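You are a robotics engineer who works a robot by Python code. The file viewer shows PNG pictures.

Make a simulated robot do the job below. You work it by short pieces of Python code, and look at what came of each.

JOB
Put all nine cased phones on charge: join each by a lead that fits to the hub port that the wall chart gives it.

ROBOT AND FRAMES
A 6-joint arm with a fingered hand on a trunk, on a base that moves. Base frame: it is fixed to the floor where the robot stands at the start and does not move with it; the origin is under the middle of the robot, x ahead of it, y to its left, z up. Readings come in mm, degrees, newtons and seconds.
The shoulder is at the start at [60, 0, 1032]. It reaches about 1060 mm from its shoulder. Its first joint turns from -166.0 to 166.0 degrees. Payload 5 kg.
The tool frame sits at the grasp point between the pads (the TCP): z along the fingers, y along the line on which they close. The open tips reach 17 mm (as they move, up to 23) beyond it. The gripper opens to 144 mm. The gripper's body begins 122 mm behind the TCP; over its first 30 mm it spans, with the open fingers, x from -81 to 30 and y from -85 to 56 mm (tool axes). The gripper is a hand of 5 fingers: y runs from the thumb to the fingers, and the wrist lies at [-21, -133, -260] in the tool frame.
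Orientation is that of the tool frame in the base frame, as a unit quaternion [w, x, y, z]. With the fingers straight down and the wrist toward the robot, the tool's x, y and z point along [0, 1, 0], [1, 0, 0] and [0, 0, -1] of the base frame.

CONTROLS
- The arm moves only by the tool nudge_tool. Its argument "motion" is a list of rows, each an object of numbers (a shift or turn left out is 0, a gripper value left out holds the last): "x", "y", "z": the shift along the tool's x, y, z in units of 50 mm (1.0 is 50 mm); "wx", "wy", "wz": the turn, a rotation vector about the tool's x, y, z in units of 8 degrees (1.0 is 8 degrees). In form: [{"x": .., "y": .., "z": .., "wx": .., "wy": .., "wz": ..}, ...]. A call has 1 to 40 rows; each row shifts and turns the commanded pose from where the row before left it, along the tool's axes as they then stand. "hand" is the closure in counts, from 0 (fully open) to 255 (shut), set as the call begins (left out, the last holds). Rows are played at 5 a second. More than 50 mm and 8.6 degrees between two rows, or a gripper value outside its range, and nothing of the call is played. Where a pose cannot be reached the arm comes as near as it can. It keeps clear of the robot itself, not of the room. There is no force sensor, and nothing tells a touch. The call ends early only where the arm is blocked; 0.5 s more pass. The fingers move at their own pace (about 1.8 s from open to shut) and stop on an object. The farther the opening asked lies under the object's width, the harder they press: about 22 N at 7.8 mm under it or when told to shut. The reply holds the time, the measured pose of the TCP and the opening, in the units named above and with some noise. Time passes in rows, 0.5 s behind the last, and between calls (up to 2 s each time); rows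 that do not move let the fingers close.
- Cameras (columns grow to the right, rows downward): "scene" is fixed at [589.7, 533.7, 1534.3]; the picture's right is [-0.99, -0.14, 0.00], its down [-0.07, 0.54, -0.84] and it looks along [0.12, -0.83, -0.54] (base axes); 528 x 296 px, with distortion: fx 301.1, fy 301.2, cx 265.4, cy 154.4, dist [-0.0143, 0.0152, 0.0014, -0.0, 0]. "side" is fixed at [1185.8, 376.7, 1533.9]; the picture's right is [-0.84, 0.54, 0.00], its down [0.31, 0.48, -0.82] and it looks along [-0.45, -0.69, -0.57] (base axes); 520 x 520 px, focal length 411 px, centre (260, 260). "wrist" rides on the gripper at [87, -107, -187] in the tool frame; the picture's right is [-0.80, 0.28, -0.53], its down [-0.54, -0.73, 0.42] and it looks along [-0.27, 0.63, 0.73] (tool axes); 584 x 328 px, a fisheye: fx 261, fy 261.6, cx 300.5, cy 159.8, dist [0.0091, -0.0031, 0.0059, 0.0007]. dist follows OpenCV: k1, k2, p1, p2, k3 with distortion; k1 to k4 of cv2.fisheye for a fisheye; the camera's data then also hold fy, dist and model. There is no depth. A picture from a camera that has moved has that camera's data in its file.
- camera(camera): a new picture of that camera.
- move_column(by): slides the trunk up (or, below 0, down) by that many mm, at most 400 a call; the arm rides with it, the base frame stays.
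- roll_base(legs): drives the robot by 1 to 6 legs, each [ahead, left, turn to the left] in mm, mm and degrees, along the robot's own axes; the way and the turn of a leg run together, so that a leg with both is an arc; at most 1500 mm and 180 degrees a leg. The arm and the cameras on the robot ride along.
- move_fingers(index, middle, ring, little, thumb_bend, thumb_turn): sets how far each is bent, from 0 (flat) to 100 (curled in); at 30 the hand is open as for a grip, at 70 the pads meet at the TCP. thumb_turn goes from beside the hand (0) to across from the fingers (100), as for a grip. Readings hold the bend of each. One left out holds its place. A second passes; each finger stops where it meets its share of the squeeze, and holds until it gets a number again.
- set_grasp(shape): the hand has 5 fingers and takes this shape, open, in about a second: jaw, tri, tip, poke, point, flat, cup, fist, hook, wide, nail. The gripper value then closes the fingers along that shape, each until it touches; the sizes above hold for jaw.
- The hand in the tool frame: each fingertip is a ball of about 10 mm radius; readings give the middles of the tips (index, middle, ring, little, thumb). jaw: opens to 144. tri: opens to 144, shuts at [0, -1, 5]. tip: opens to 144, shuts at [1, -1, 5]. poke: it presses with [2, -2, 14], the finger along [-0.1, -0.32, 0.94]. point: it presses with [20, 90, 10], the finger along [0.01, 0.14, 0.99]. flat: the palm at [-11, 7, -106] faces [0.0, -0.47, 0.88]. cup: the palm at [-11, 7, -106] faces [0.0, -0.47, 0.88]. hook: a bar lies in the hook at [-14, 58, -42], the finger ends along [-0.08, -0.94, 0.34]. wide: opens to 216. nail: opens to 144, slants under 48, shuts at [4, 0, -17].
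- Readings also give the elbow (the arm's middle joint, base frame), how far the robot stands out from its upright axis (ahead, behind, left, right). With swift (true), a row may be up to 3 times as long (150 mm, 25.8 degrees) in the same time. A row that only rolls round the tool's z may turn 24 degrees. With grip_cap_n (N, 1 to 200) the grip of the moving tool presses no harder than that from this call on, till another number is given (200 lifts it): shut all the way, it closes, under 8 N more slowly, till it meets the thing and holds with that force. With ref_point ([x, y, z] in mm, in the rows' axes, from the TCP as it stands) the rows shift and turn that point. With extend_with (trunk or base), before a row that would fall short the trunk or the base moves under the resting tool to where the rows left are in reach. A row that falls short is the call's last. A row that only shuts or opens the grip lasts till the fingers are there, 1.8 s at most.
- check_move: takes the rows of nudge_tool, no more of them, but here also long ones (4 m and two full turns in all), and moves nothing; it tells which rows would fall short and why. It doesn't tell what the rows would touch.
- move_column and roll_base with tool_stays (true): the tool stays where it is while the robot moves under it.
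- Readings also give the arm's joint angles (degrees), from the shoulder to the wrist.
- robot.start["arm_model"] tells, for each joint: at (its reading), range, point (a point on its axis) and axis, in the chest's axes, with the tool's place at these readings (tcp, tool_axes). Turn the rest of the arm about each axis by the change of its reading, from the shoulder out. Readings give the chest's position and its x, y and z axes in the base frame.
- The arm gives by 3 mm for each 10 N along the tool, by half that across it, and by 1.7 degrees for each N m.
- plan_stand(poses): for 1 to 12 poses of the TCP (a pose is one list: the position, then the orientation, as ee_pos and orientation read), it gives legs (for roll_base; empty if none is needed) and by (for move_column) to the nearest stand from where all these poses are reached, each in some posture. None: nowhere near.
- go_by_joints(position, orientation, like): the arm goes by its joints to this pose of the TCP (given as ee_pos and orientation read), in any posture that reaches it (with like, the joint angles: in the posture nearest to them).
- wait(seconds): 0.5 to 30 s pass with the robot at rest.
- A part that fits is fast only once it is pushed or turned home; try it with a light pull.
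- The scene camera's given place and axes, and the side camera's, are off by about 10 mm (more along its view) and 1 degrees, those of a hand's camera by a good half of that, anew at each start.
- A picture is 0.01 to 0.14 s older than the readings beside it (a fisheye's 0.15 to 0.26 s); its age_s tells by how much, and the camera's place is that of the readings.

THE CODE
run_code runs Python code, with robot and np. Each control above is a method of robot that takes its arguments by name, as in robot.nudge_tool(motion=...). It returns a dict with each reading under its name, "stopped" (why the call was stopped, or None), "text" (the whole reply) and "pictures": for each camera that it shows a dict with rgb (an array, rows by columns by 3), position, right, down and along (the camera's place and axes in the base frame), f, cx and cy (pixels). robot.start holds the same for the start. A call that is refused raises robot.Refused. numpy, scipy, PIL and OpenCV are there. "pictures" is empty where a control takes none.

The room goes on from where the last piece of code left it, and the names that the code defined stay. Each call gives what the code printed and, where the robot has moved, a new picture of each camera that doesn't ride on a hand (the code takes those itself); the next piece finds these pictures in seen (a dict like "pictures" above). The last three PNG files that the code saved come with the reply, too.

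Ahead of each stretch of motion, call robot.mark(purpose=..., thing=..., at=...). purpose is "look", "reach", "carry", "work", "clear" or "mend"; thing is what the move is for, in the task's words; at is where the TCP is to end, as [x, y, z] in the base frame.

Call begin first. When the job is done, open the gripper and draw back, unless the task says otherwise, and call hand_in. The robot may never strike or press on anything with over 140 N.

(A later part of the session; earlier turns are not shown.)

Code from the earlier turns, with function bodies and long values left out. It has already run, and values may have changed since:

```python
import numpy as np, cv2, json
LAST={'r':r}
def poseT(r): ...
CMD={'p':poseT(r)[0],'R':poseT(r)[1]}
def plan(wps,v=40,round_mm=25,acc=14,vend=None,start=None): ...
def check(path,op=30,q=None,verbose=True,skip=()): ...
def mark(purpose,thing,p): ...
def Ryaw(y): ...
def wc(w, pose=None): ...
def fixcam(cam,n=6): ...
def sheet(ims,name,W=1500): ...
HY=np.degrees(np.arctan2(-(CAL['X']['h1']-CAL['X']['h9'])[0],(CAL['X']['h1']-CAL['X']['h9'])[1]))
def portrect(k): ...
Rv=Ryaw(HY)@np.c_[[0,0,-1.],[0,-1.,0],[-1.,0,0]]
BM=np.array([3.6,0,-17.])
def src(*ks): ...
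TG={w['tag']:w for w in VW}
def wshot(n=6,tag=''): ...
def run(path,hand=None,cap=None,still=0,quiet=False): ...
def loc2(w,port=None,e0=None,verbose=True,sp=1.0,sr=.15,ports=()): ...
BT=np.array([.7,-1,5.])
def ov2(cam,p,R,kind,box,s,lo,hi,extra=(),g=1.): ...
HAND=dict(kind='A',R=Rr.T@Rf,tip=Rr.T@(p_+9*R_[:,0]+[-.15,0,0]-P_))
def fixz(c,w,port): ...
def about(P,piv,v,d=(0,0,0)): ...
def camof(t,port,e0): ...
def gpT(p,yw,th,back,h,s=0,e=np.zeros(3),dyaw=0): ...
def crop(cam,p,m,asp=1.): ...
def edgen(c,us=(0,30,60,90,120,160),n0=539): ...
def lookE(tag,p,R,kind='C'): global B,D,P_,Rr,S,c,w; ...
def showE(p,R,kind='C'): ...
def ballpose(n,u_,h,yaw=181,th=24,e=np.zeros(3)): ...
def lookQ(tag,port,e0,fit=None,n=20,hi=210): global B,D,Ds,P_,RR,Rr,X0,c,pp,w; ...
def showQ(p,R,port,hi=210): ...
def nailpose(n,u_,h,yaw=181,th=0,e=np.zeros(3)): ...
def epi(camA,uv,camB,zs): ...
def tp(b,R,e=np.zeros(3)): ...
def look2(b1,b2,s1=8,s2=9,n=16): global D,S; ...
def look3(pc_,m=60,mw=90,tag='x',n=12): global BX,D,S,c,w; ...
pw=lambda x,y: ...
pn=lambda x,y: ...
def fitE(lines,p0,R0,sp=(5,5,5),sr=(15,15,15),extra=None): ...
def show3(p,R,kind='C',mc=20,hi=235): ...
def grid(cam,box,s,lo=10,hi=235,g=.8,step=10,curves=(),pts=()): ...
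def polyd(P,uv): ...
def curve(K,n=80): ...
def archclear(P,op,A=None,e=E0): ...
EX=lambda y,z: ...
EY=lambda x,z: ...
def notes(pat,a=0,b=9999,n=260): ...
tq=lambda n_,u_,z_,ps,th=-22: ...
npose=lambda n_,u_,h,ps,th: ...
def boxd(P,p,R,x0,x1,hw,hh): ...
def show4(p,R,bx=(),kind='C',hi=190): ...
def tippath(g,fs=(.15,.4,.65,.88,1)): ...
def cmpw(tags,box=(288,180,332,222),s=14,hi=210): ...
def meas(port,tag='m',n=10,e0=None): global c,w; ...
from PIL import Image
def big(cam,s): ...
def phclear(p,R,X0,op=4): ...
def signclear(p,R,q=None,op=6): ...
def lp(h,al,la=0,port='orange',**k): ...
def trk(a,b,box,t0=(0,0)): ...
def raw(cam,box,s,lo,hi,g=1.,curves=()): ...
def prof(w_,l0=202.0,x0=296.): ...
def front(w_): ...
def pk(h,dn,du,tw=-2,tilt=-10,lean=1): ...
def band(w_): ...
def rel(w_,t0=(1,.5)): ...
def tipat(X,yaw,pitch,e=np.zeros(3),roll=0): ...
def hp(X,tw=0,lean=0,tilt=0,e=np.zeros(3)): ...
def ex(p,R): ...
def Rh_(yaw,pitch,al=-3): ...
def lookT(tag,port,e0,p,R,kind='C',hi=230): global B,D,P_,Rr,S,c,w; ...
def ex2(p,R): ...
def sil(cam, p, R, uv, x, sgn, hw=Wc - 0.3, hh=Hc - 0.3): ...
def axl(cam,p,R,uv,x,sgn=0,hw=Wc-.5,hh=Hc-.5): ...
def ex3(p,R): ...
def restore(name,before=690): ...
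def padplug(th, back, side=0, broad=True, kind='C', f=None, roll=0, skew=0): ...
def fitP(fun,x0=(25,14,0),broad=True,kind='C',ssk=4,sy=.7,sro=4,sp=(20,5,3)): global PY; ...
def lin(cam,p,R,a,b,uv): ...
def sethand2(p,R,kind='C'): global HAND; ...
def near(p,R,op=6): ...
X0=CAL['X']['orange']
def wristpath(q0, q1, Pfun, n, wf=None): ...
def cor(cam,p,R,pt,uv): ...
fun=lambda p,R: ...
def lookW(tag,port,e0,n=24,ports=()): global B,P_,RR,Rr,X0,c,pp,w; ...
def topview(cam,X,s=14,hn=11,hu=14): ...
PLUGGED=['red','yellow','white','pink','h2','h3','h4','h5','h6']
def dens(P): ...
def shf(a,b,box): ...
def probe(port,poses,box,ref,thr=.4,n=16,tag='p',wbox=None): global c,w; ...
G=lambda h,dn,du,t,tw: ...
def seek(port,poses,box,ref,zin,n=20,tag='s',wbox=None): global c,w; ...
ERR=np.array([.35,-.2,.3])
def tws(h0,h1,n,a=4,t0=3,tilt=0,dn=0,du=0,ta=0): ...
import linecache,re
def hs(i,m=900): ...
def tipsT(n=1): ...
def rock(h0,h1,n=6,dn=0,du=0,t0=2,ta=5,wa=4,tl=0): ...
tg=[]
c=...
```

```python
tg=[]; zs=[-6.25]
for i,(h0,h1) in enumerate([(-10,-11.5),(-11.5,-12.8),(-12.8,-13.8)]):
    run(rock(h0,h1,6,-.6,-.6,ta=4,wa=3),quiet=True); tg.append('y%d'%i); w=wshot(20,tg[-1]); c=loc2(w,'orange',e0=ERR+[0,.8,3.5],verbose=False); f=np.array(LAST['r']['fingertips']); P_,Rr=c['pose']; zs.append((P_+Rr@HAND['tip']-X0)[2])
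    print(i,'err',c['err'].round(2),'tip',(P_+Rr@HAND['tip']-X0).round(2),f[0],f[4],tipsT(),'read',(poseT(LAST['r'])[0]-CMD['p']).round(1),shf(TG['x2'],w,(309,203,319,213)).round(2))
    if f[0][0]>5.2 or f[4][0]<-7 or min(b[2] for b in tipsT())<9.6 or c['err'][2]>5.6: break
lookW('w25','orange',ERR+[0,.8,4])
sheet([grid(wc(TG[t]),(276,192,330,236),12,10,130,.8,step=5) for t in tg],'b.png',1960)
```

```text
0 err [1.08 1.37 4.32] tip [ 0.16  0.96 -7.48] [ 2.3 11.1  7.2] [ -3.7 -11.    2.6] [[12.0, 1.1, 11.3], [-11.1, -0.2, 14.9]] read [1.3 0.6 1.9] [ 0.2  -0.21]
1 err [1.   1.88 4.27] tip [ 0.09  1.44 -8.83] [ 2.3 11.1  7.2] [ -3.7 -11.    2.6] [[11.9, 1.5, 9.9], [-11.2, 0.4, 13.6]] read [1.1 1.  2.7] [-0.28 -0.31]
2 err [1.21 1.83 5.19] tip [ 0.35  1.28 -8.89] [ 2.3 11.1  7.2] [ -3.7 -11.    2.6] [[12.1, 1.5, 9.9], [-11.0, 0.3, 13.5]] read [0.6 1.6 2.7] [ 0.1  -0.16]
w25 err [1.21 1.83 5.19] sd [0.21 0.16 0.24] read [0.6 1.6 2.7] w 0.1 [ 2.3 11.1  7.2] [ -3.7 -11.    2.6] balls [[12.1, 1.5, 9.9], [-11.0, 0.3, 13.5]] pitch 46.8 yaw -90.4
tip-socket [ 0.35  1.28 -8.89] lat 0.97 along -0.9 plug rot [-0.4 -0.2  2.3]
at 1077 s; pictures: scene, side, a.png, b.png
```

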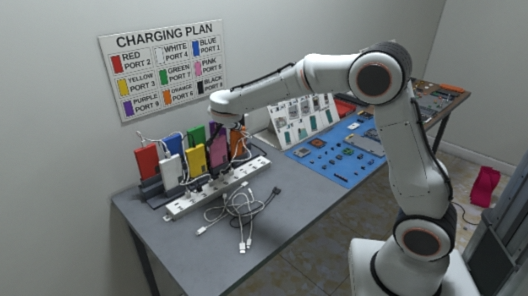

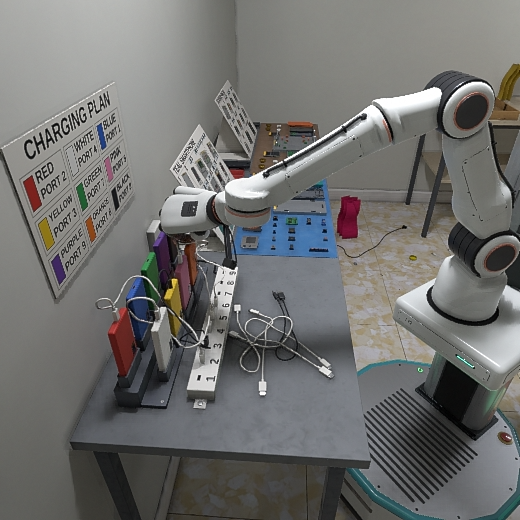

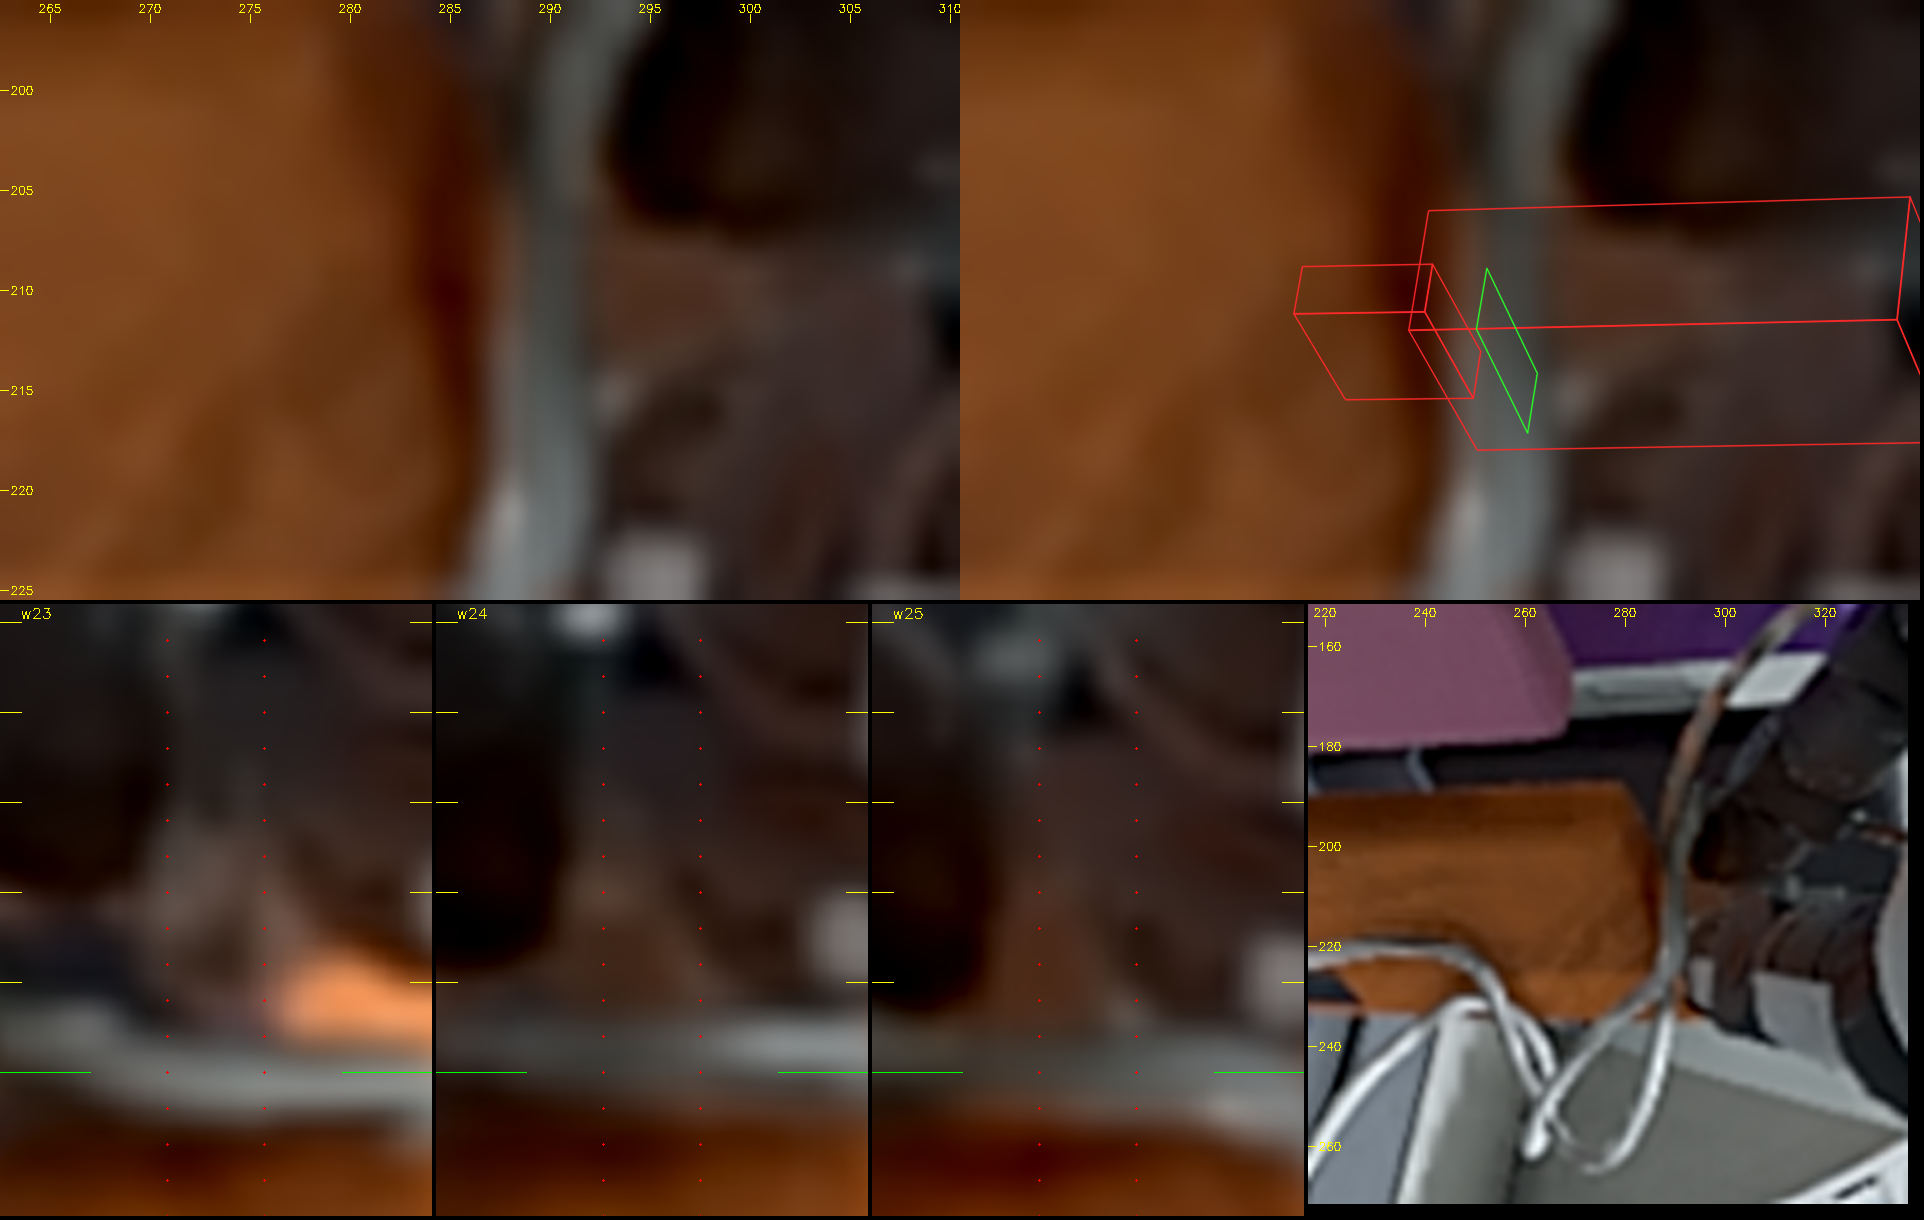

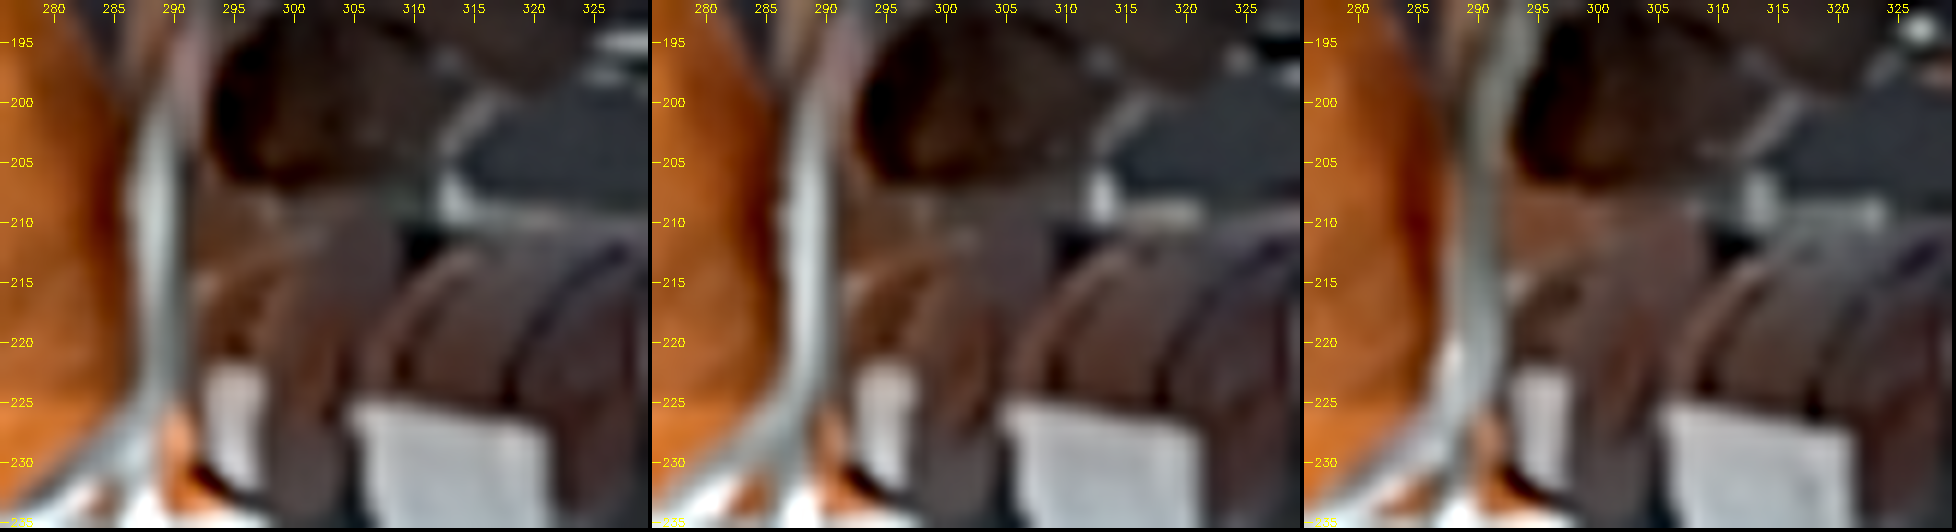

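```python
run(rock(-13.8,-14.8,5,-.6,-.6,ta=3,wa=2),quiet=True); w=wshot(16,'z0'); c=loc2(w,'orange',e0=ERR+[.5,1.5,5],verbose=False); P_,Rr=c['pose']; print('press',c['err'].round(2),(P_+Rr@HAND['tip']-X0).round(2))
mark('work','light pull on the orange phone\'s plug',G(-7,0,0,0,2)[0])
run([G(-12,-.5,0,0,2),G(-9,-.4,.3,0,2),G(-7,-.4,.5,0,2),G(-6,-.4,.5,0,2)],still=1,quiet=True); w=wshot(16,'z1'); c=loc2(w,'orange',e0=ERR+[0,0,-2],verbose=False); P_,Rr=c['pose']; print('pull',c['err'].round(2),(P_+Rr@HAND['tip']-X0).round(2))
mark('clear','orange phone\'s plug',G(-4,0,8,0,2)[0])
run([G(-7,-.4,.5,0,2),G(-7,-.4,.5,0,2),G(-6,-.4,2,0,2)],hand=205,cap=12,still=2,quiet=True)
w=wshot(24,'z2'); c=loc2(w,'orange',e0=ERR,verbose=False); P_,Rr=c['pose']; print(c['err'].round(2),LAST['r']['gripper_width'],tipsT())
pu=X0+[0,0,0.]; sheet([ov2(c,pu,Ryaw(HY)@Rv if False else Rv,'C',(276,196,326,226),19,10,200,[portrect('orange')],g=.8)]+[grid(wc(TG[t]),(276,192,330,236),12,10,130,.8,step=5) for t in('z0','z1','z2')],'a.png',1960)
Image.fromarray(cv2.resize(np.clip(255*(w['avg']/255.)**.7,0,255).astype(np.uint8),None,fx=3,fy=3,interpolation=cv2.INTER_CUBIC)).save('b.png')
```

```text
press [1.42 1.81 5.15] [ 0.48  1.19 -9.92]
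pull [ 0.5   0.37 -2.02] [-0.37  0.96 -8.3 ]
[ 0.14 -0.   -0.14] 30.6 [[27.2, 0.5, 16.8], [-27.0, 3.4, 10.3]]
at 1081 s; pictures: scene, side, a.png, b.png
```

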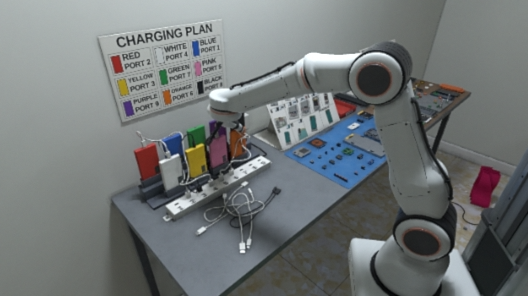

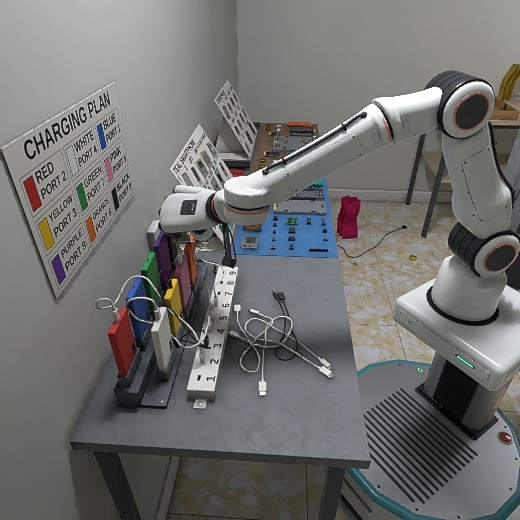

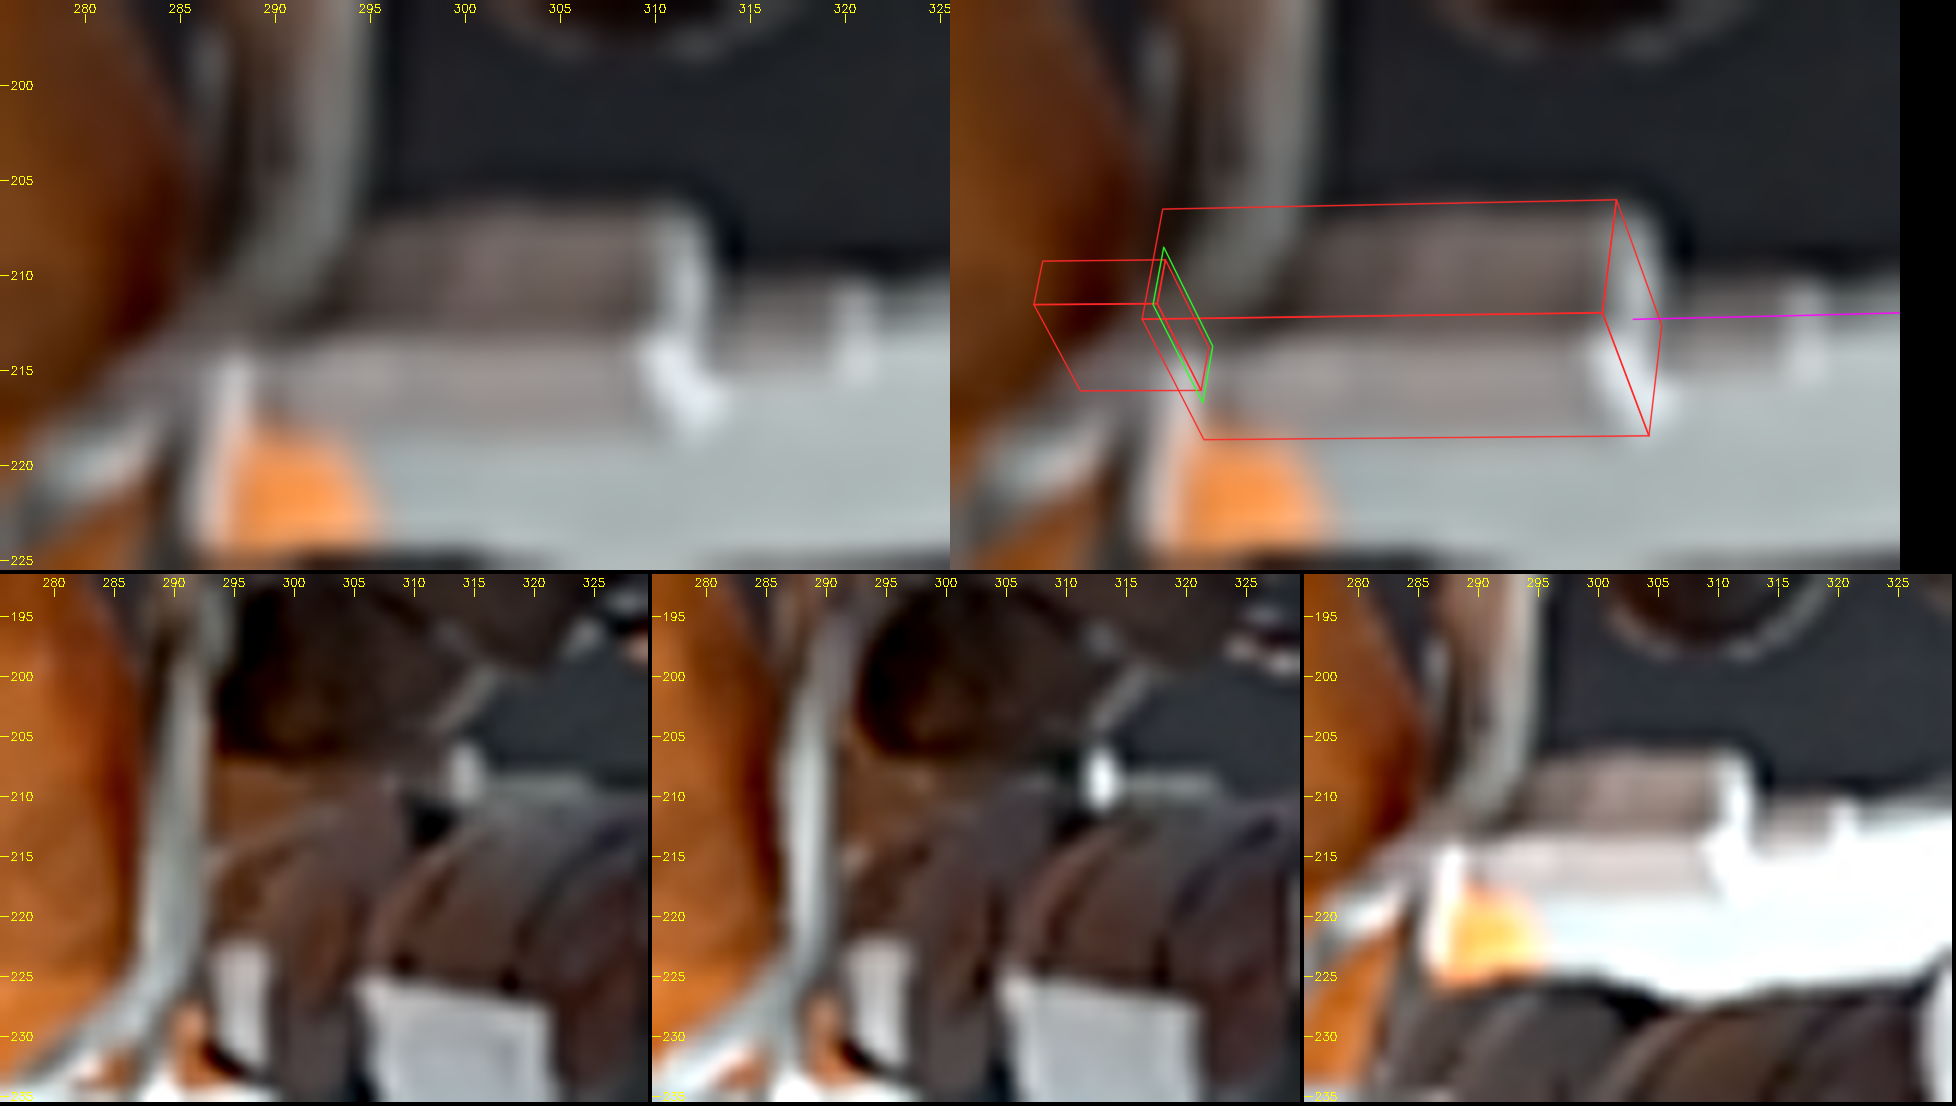

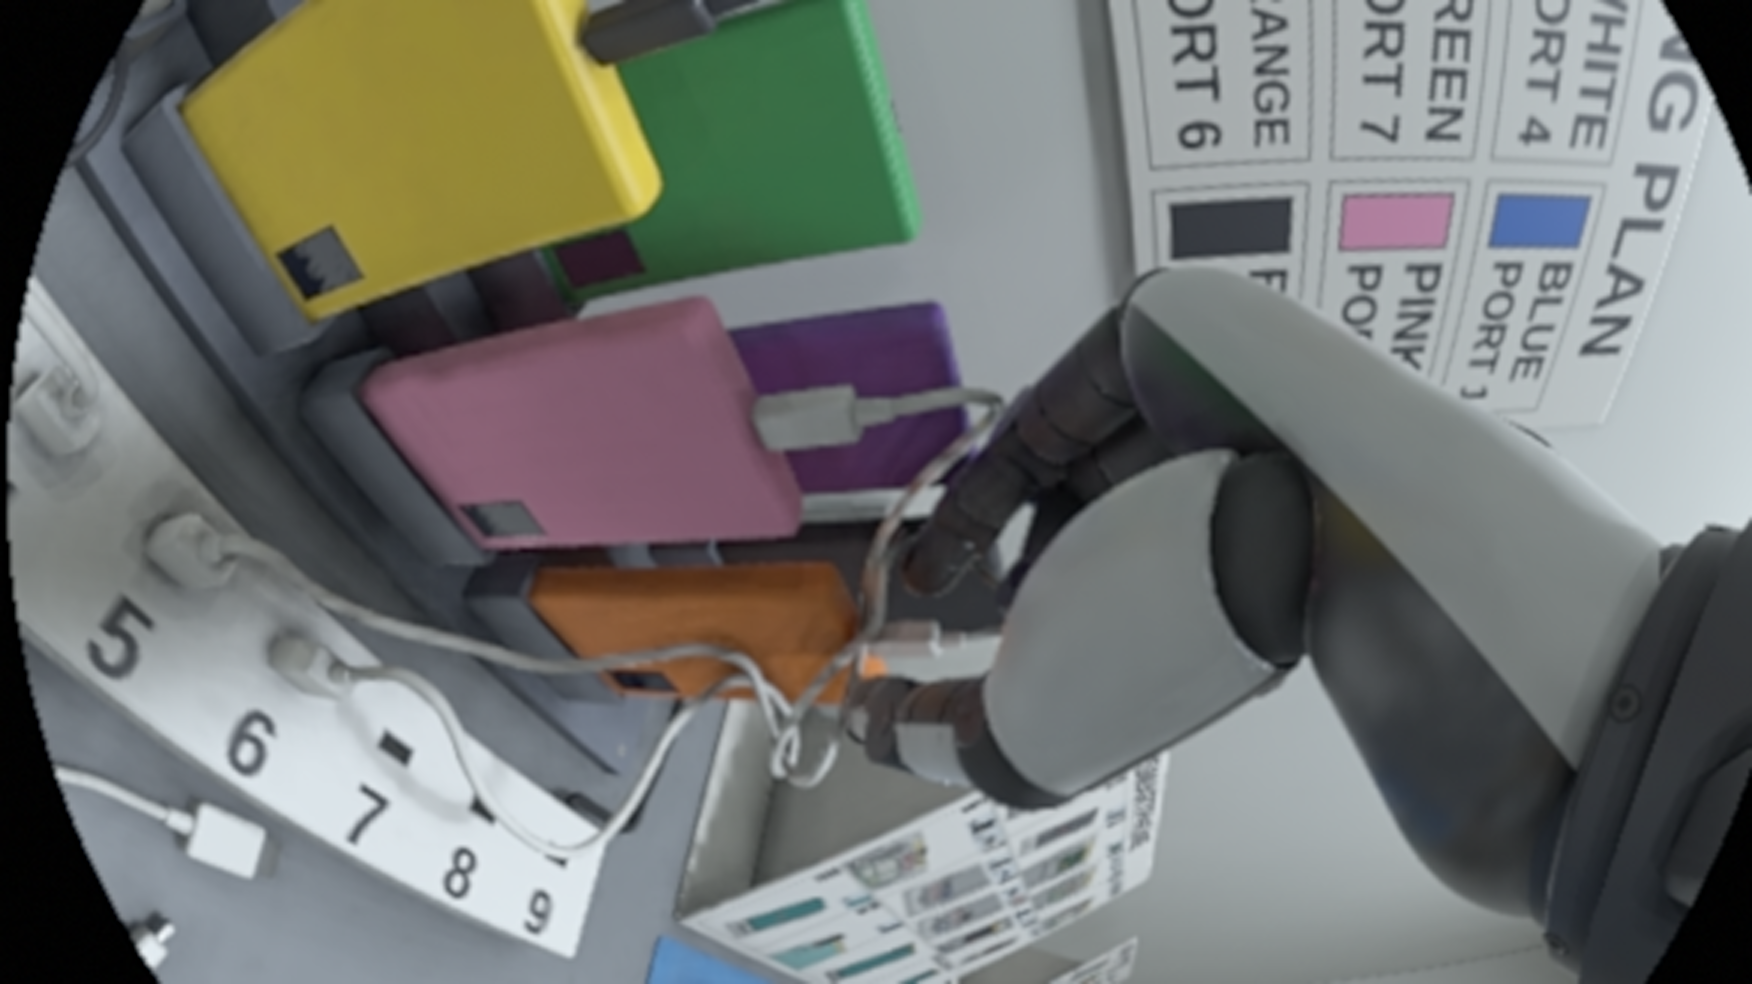

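```python
PLUGGED.append('orange')
p0,R0=CMD['p'].copy(),CMD['R'].copy()
wp=[(p0-R0[:,2]*30+[0,0,4],R0),(p0-R0[:,2]*52+[0,0,28],R0)]; path=plan(wp,v=16,acc=8,round_mm=8); check(path,30)
mark('clear','orange phone\'s plug',wp[-1][0]); run(path,still=1,quiet=True); w=wshot(12,'z3')
Image.fromarray(cv2.resize(np.clip(255*(w['avg']/255.)**.7,0,255).astype(np.uint8),None,fx=3,fy=3,interpolation=cv2.INTER_CUBIC)).save('b.png')
last=''
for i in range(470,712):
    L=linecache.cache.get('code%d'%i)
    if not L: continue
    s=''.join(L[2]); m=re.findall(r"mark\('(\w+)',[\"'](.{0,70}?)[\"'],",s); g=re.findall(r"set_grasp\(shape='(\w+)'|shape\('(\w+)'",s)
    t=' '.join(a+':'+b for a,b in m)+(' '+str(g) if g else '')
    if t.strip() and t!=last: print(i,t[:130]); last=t
```

```text
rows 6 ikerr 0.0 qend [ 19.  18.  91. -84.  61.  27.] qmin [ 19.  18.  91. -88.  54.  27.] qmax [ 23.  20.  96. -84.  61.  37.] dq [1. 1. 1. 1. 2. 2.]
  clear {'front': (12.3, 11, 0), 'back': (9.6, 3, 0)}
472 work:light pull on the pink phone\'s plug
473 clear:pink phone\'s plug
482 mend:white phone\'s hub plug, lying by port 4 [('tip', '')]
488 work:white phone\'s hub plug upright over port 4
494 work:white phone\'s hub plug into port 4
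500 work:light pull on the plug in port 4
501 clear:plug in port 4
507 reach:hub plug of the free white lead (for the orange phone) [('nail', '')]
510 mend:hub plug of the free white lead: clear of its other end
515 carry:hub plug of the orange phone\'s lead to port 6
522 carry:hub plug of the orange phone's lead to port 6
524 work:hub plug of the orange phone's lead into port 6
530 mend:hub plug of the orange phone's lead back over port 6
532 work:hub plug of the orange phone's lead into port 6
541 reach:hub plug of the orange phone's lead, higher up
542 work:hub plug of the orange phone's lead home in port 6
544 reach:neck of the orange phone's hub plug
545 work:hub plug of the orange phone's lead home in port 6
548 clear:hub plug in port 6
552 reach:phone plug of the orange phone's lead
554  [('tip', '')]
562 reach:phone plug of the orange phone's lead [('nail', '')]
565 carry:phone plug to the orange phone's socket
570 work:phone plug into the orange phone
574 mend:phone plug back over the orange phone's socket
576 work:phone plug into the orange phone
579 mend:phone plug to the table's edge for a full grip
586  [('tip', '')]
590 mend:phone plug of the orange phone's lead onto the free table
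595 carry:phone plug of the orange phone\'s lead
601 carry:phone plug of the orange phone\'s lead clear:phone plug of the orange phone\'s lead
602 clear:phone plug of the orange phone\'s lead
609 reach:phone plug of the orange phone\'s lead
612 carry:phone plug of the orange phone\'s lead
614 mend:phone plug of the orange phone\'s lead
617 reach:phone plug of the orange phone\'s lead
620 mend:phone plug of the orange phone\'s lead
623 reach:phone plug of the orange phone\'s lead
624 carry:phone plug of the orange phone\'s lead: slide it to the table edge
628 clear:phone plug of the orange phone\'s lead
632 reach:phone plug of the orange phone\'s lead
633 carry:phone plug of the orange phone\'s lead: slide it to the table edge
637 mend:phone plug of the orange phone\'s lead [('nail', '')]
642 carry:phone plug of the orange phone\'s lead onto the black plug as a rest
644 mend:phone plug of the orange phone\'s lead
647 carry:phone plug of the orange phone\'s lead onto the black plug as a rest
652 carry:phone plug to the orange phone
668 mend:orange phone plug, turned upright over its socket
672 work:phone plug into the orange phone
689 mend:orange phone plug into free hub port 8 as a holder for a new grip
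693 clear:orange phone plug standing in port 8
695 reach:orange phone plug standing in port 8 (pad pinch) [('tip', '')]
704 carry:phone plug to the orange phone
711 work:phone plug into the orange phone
at 1082 s; pictures: scene, side, b.png
```

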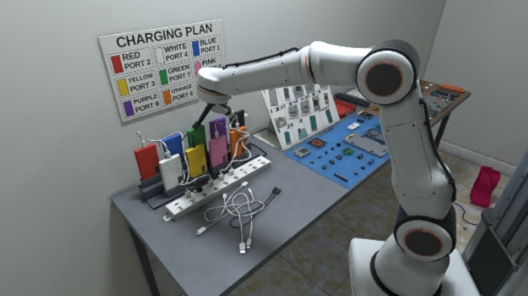

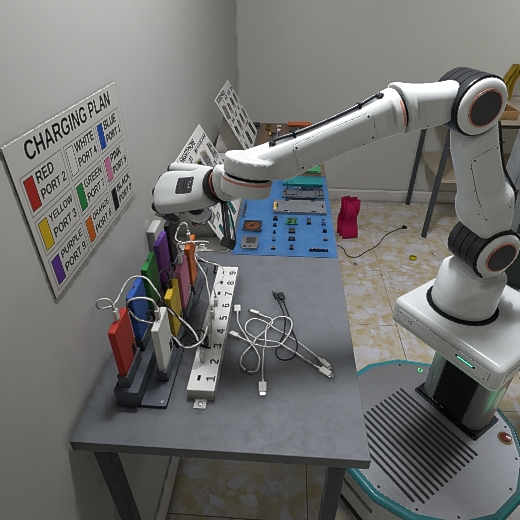

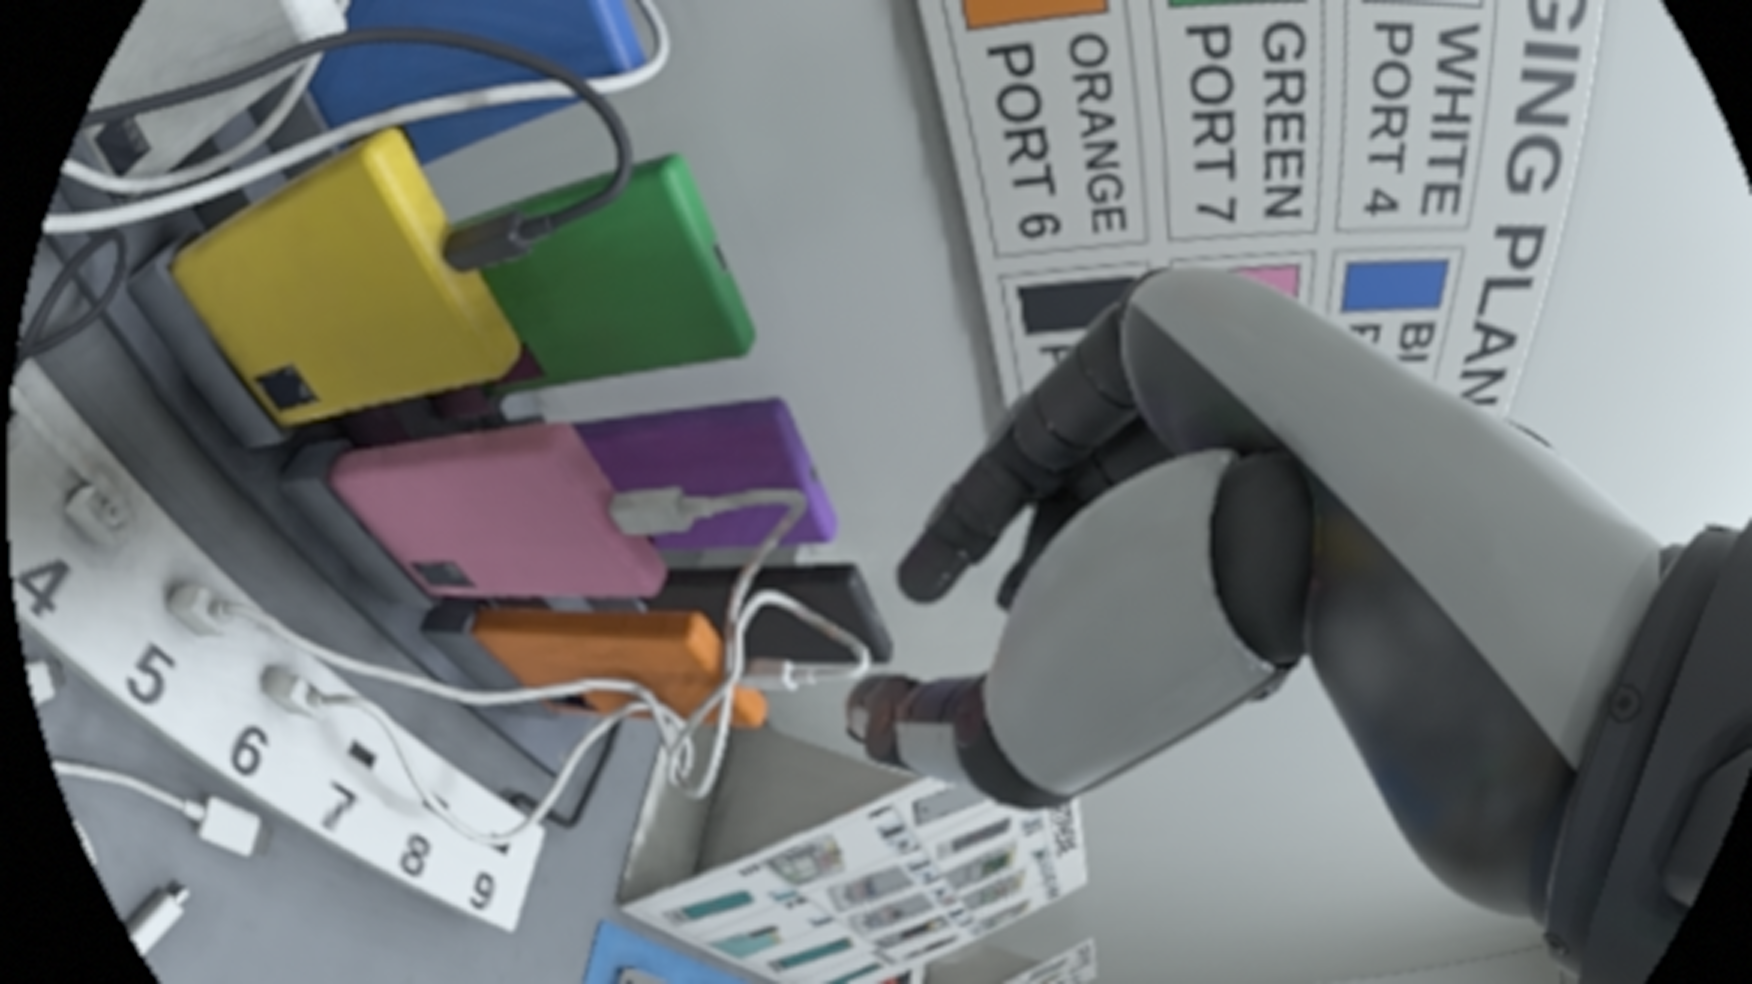

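```python
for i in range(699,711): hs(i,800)
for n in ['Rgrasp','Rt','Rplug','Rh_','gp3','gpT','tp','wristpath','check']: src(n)
D=fixcam('side',30); S=fixcam('scene',30)
sheet([grid(D,(215,280,345,405),8,step=10),grid(S,(185,175,295,265),8,step=10)],'a.png',1960)
```

```text
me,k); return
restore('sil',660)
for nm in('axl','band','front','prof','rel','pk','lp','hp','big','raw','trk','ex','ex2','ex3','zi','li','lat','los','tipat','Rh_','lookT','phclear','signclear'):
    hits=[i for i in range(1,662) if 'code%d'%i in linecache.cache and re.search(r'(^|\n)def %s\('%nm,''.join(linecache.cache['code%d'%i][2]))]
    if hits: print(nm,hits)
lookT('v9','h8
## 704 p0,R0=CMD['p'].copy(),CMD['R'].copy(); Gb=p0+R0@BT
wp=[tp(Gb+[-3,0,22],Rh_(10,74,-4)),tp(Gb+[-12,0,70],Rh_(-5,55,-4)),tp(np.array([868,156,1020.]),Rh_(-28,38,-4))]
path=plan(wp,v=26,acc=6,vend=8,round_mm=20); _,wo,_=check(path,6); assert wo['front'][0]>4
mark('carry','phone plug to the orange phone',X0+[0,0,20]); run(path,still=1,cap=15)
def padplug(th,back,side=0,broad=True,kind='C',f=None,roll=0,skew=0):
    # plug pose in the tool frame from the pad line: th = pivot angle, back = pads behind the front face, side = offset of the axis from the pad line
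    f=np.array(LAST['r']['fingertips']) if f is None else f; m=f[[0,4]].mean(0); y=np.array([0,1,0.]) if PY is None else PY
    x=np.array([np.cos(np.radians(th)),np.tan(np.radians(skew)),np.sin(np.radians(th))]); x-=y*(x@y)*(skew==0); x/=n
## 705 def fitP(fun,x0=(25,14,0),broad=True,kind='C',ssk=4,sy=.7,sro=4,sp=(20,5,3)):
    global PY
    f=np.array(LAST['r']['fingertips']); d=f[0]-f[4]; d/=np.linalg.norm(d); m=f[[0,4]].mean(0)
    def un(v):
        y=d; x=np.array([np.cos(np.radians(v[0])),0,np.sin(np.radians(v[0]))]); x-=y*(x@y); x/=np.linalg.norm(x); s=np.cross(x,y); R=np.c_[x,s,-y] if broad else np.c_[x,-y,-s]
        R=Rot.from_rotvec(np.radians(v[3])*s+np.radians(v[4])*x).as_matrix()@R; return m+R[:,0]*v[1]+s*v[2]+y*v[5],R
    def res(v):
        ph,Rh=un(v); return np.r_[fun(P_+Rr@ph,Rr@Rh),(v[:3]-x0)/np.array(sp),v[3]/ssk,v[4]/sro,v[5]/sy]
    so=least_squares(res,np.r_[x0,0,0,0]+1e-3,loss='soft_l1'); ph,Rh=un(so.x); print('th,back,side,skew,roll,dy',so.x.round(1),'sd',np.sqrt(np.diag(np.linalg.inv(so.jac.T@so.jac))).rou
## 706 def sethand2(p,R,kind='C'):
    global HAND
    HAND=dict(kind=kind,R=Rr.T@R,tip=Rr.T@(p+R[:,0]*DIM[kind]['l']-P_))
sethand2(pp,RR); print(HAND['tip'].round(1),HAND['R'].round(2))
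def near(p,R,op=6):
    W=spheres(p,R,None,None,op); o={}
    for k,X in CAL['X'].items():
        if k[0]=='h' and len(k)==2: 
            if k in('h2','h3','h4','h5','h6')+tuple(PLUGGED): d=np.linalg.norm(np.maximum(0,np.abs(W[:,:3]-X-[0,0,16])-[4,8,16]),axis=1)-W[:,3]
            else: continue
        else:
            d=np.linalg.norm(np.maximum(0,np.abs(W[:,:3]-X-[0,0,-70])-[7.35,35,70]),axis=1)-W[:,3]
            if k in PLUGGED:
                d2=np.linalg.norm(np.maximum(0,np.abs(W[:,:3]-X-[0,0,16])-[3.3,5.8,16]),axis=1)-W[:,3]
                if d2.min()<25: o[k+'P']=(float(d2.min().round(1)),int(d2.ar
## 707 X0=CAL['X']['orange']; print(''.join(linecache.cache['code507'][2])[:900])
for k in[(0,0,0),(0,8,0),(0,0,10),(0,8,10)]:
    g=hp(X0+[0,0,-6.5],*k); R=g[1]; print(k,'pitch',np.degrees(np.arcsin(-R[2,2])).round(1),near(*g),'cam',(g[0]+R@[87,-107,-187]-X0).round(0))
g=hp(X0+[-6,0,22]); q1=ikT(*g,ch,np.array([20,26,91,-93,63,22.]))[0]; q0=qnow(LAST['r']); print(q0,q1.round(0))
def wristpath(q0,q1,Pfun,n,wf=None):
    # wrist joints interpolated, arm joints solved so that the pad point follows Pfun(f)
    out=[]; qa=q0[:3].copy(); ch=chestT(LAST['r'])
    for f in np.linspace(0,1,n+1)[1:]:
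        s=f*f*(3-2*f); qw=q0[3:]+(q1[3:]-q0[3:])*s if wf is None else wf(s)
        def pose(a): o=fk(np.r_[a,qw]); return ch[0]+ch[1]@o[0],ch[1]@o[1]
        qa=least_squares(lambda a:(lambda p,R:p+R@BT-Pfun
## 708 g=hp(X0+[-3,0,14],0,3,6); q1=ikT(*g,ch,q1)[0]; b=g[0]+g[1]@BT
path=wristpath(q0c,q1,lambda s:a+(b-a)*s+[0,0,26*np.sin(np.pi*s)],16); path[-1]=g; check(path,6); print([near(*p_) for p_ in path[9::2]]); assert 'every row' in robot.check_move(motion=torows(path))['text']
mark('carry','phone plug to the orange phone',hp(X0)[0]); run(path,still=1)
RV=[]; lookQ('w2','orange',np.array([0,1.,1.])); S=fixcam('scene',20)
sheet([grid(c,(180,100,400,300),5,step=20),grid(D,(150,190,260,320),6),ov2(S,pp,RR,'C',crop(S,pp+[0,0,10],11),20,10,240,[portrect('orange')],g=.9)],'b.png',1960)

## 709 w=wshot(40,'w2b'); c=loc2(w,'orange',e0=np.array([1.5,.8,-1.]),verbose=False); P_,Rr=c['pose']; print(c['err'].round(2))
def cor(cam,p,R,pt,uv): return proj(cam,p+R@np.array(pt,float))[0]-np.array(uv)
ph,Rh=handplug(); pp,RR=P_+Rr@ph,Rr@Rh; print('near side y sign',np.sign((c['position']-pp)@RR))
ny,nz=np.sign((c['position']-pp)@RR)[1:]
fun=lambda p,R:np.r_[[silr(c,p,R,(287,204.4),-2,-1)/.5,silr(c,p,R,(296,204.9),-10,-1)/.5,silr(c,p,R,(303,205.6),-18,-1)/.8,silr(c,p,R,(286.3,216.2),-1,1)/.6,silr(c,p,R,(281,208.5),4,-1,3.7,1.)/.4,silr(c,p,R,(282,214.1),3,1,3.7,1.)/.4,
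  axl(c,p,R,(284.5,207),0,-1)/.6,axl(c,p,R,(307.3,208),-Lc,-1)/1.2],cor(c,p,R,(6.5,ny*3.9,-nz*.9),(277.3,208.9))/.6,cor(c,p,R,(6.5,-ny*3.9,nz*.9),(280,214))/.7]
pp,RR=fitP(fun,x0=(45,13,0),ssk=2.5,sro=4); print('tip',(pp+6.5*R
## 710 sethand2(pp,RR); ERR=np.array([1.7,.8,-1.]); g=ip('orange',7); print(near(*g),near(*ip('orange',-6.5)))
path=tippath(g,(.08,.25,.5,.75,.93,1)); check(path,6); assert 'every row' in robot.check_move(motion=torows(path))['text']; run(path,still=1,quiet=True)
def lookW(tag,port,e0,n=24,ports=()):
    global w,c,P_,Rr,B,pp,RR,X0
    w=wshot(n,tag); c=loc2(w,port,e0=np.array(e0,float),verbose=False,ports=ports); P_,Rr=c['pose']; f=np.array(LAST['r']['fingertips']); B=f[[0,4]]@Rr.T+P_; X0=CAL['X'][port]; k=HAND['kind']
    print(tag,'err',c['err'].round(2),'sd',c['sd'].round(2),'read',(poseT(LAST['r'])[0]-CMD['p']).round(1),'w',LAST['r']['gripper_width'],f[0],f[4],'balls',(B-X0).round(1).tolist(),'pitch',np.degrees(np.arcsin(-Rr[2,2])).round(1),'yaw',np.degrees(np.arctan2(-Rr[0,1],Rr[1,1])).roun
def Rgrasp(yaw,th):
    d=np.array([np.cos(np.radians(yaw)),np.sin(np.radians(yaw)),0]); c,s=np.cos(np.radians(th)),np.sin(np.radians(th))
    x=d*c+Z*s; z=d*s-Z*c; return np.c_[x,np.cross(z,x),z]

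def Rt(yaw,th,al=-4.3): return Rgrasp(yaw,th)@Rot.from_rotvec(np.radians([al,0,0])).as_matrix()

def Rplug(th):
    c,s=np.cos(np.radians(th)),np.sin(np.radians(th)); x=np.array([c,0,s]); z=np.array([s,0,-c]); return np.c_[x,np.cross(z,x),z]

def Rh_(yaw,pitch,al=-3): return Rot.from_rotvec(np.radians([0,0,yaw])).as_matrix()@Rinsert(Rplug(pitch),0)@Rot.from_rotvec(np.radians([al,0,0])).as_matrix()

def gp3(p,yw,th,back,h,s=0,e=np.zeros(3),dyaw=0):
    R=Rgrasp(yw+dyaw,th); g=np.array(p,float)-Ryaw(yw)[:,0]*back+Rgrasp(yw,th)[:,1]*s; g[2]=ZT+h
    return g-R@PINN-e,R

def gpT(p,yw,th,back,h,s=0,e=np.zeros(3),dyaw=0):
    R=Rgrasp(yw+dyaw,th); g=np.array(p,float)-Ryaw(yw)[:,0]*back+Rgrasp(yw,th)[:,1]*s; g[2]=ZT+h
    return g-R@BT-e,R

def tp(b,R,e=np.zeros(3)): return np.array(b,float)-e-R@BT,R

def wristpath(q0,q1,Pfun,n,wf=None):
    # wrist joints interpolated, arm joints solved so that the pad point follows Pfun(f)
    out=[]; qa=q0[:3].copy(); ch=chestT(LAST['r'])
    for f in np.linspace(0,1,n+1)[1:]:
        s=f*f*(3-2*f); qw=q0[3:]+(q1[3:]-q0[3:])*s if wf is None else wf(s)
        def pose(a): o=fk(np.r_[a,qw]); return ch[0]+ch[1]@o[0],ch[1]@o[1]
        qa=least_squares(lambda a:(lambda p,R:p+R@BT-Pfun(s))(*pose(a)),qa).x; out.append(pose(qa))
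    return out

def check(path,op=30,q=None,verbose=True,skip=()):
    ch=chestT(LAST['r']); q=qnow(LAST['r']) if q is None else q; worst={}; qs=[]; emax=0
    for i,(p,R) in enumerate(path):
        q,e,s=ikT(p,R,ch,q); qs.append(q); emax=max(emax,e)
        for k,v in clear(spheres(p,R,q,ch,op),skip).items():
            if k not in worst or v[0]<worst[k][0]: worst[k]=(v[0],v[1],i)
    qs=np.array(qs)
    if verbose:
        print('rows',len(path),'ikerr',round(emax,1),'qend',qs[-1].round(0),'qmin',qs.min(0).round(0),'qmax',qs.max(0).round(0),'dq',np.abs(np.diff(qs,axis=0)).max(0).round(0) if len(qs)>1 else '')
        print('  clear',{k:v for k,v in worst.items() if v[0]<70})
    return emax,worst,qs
at 1082 s; pictures: a.png
```

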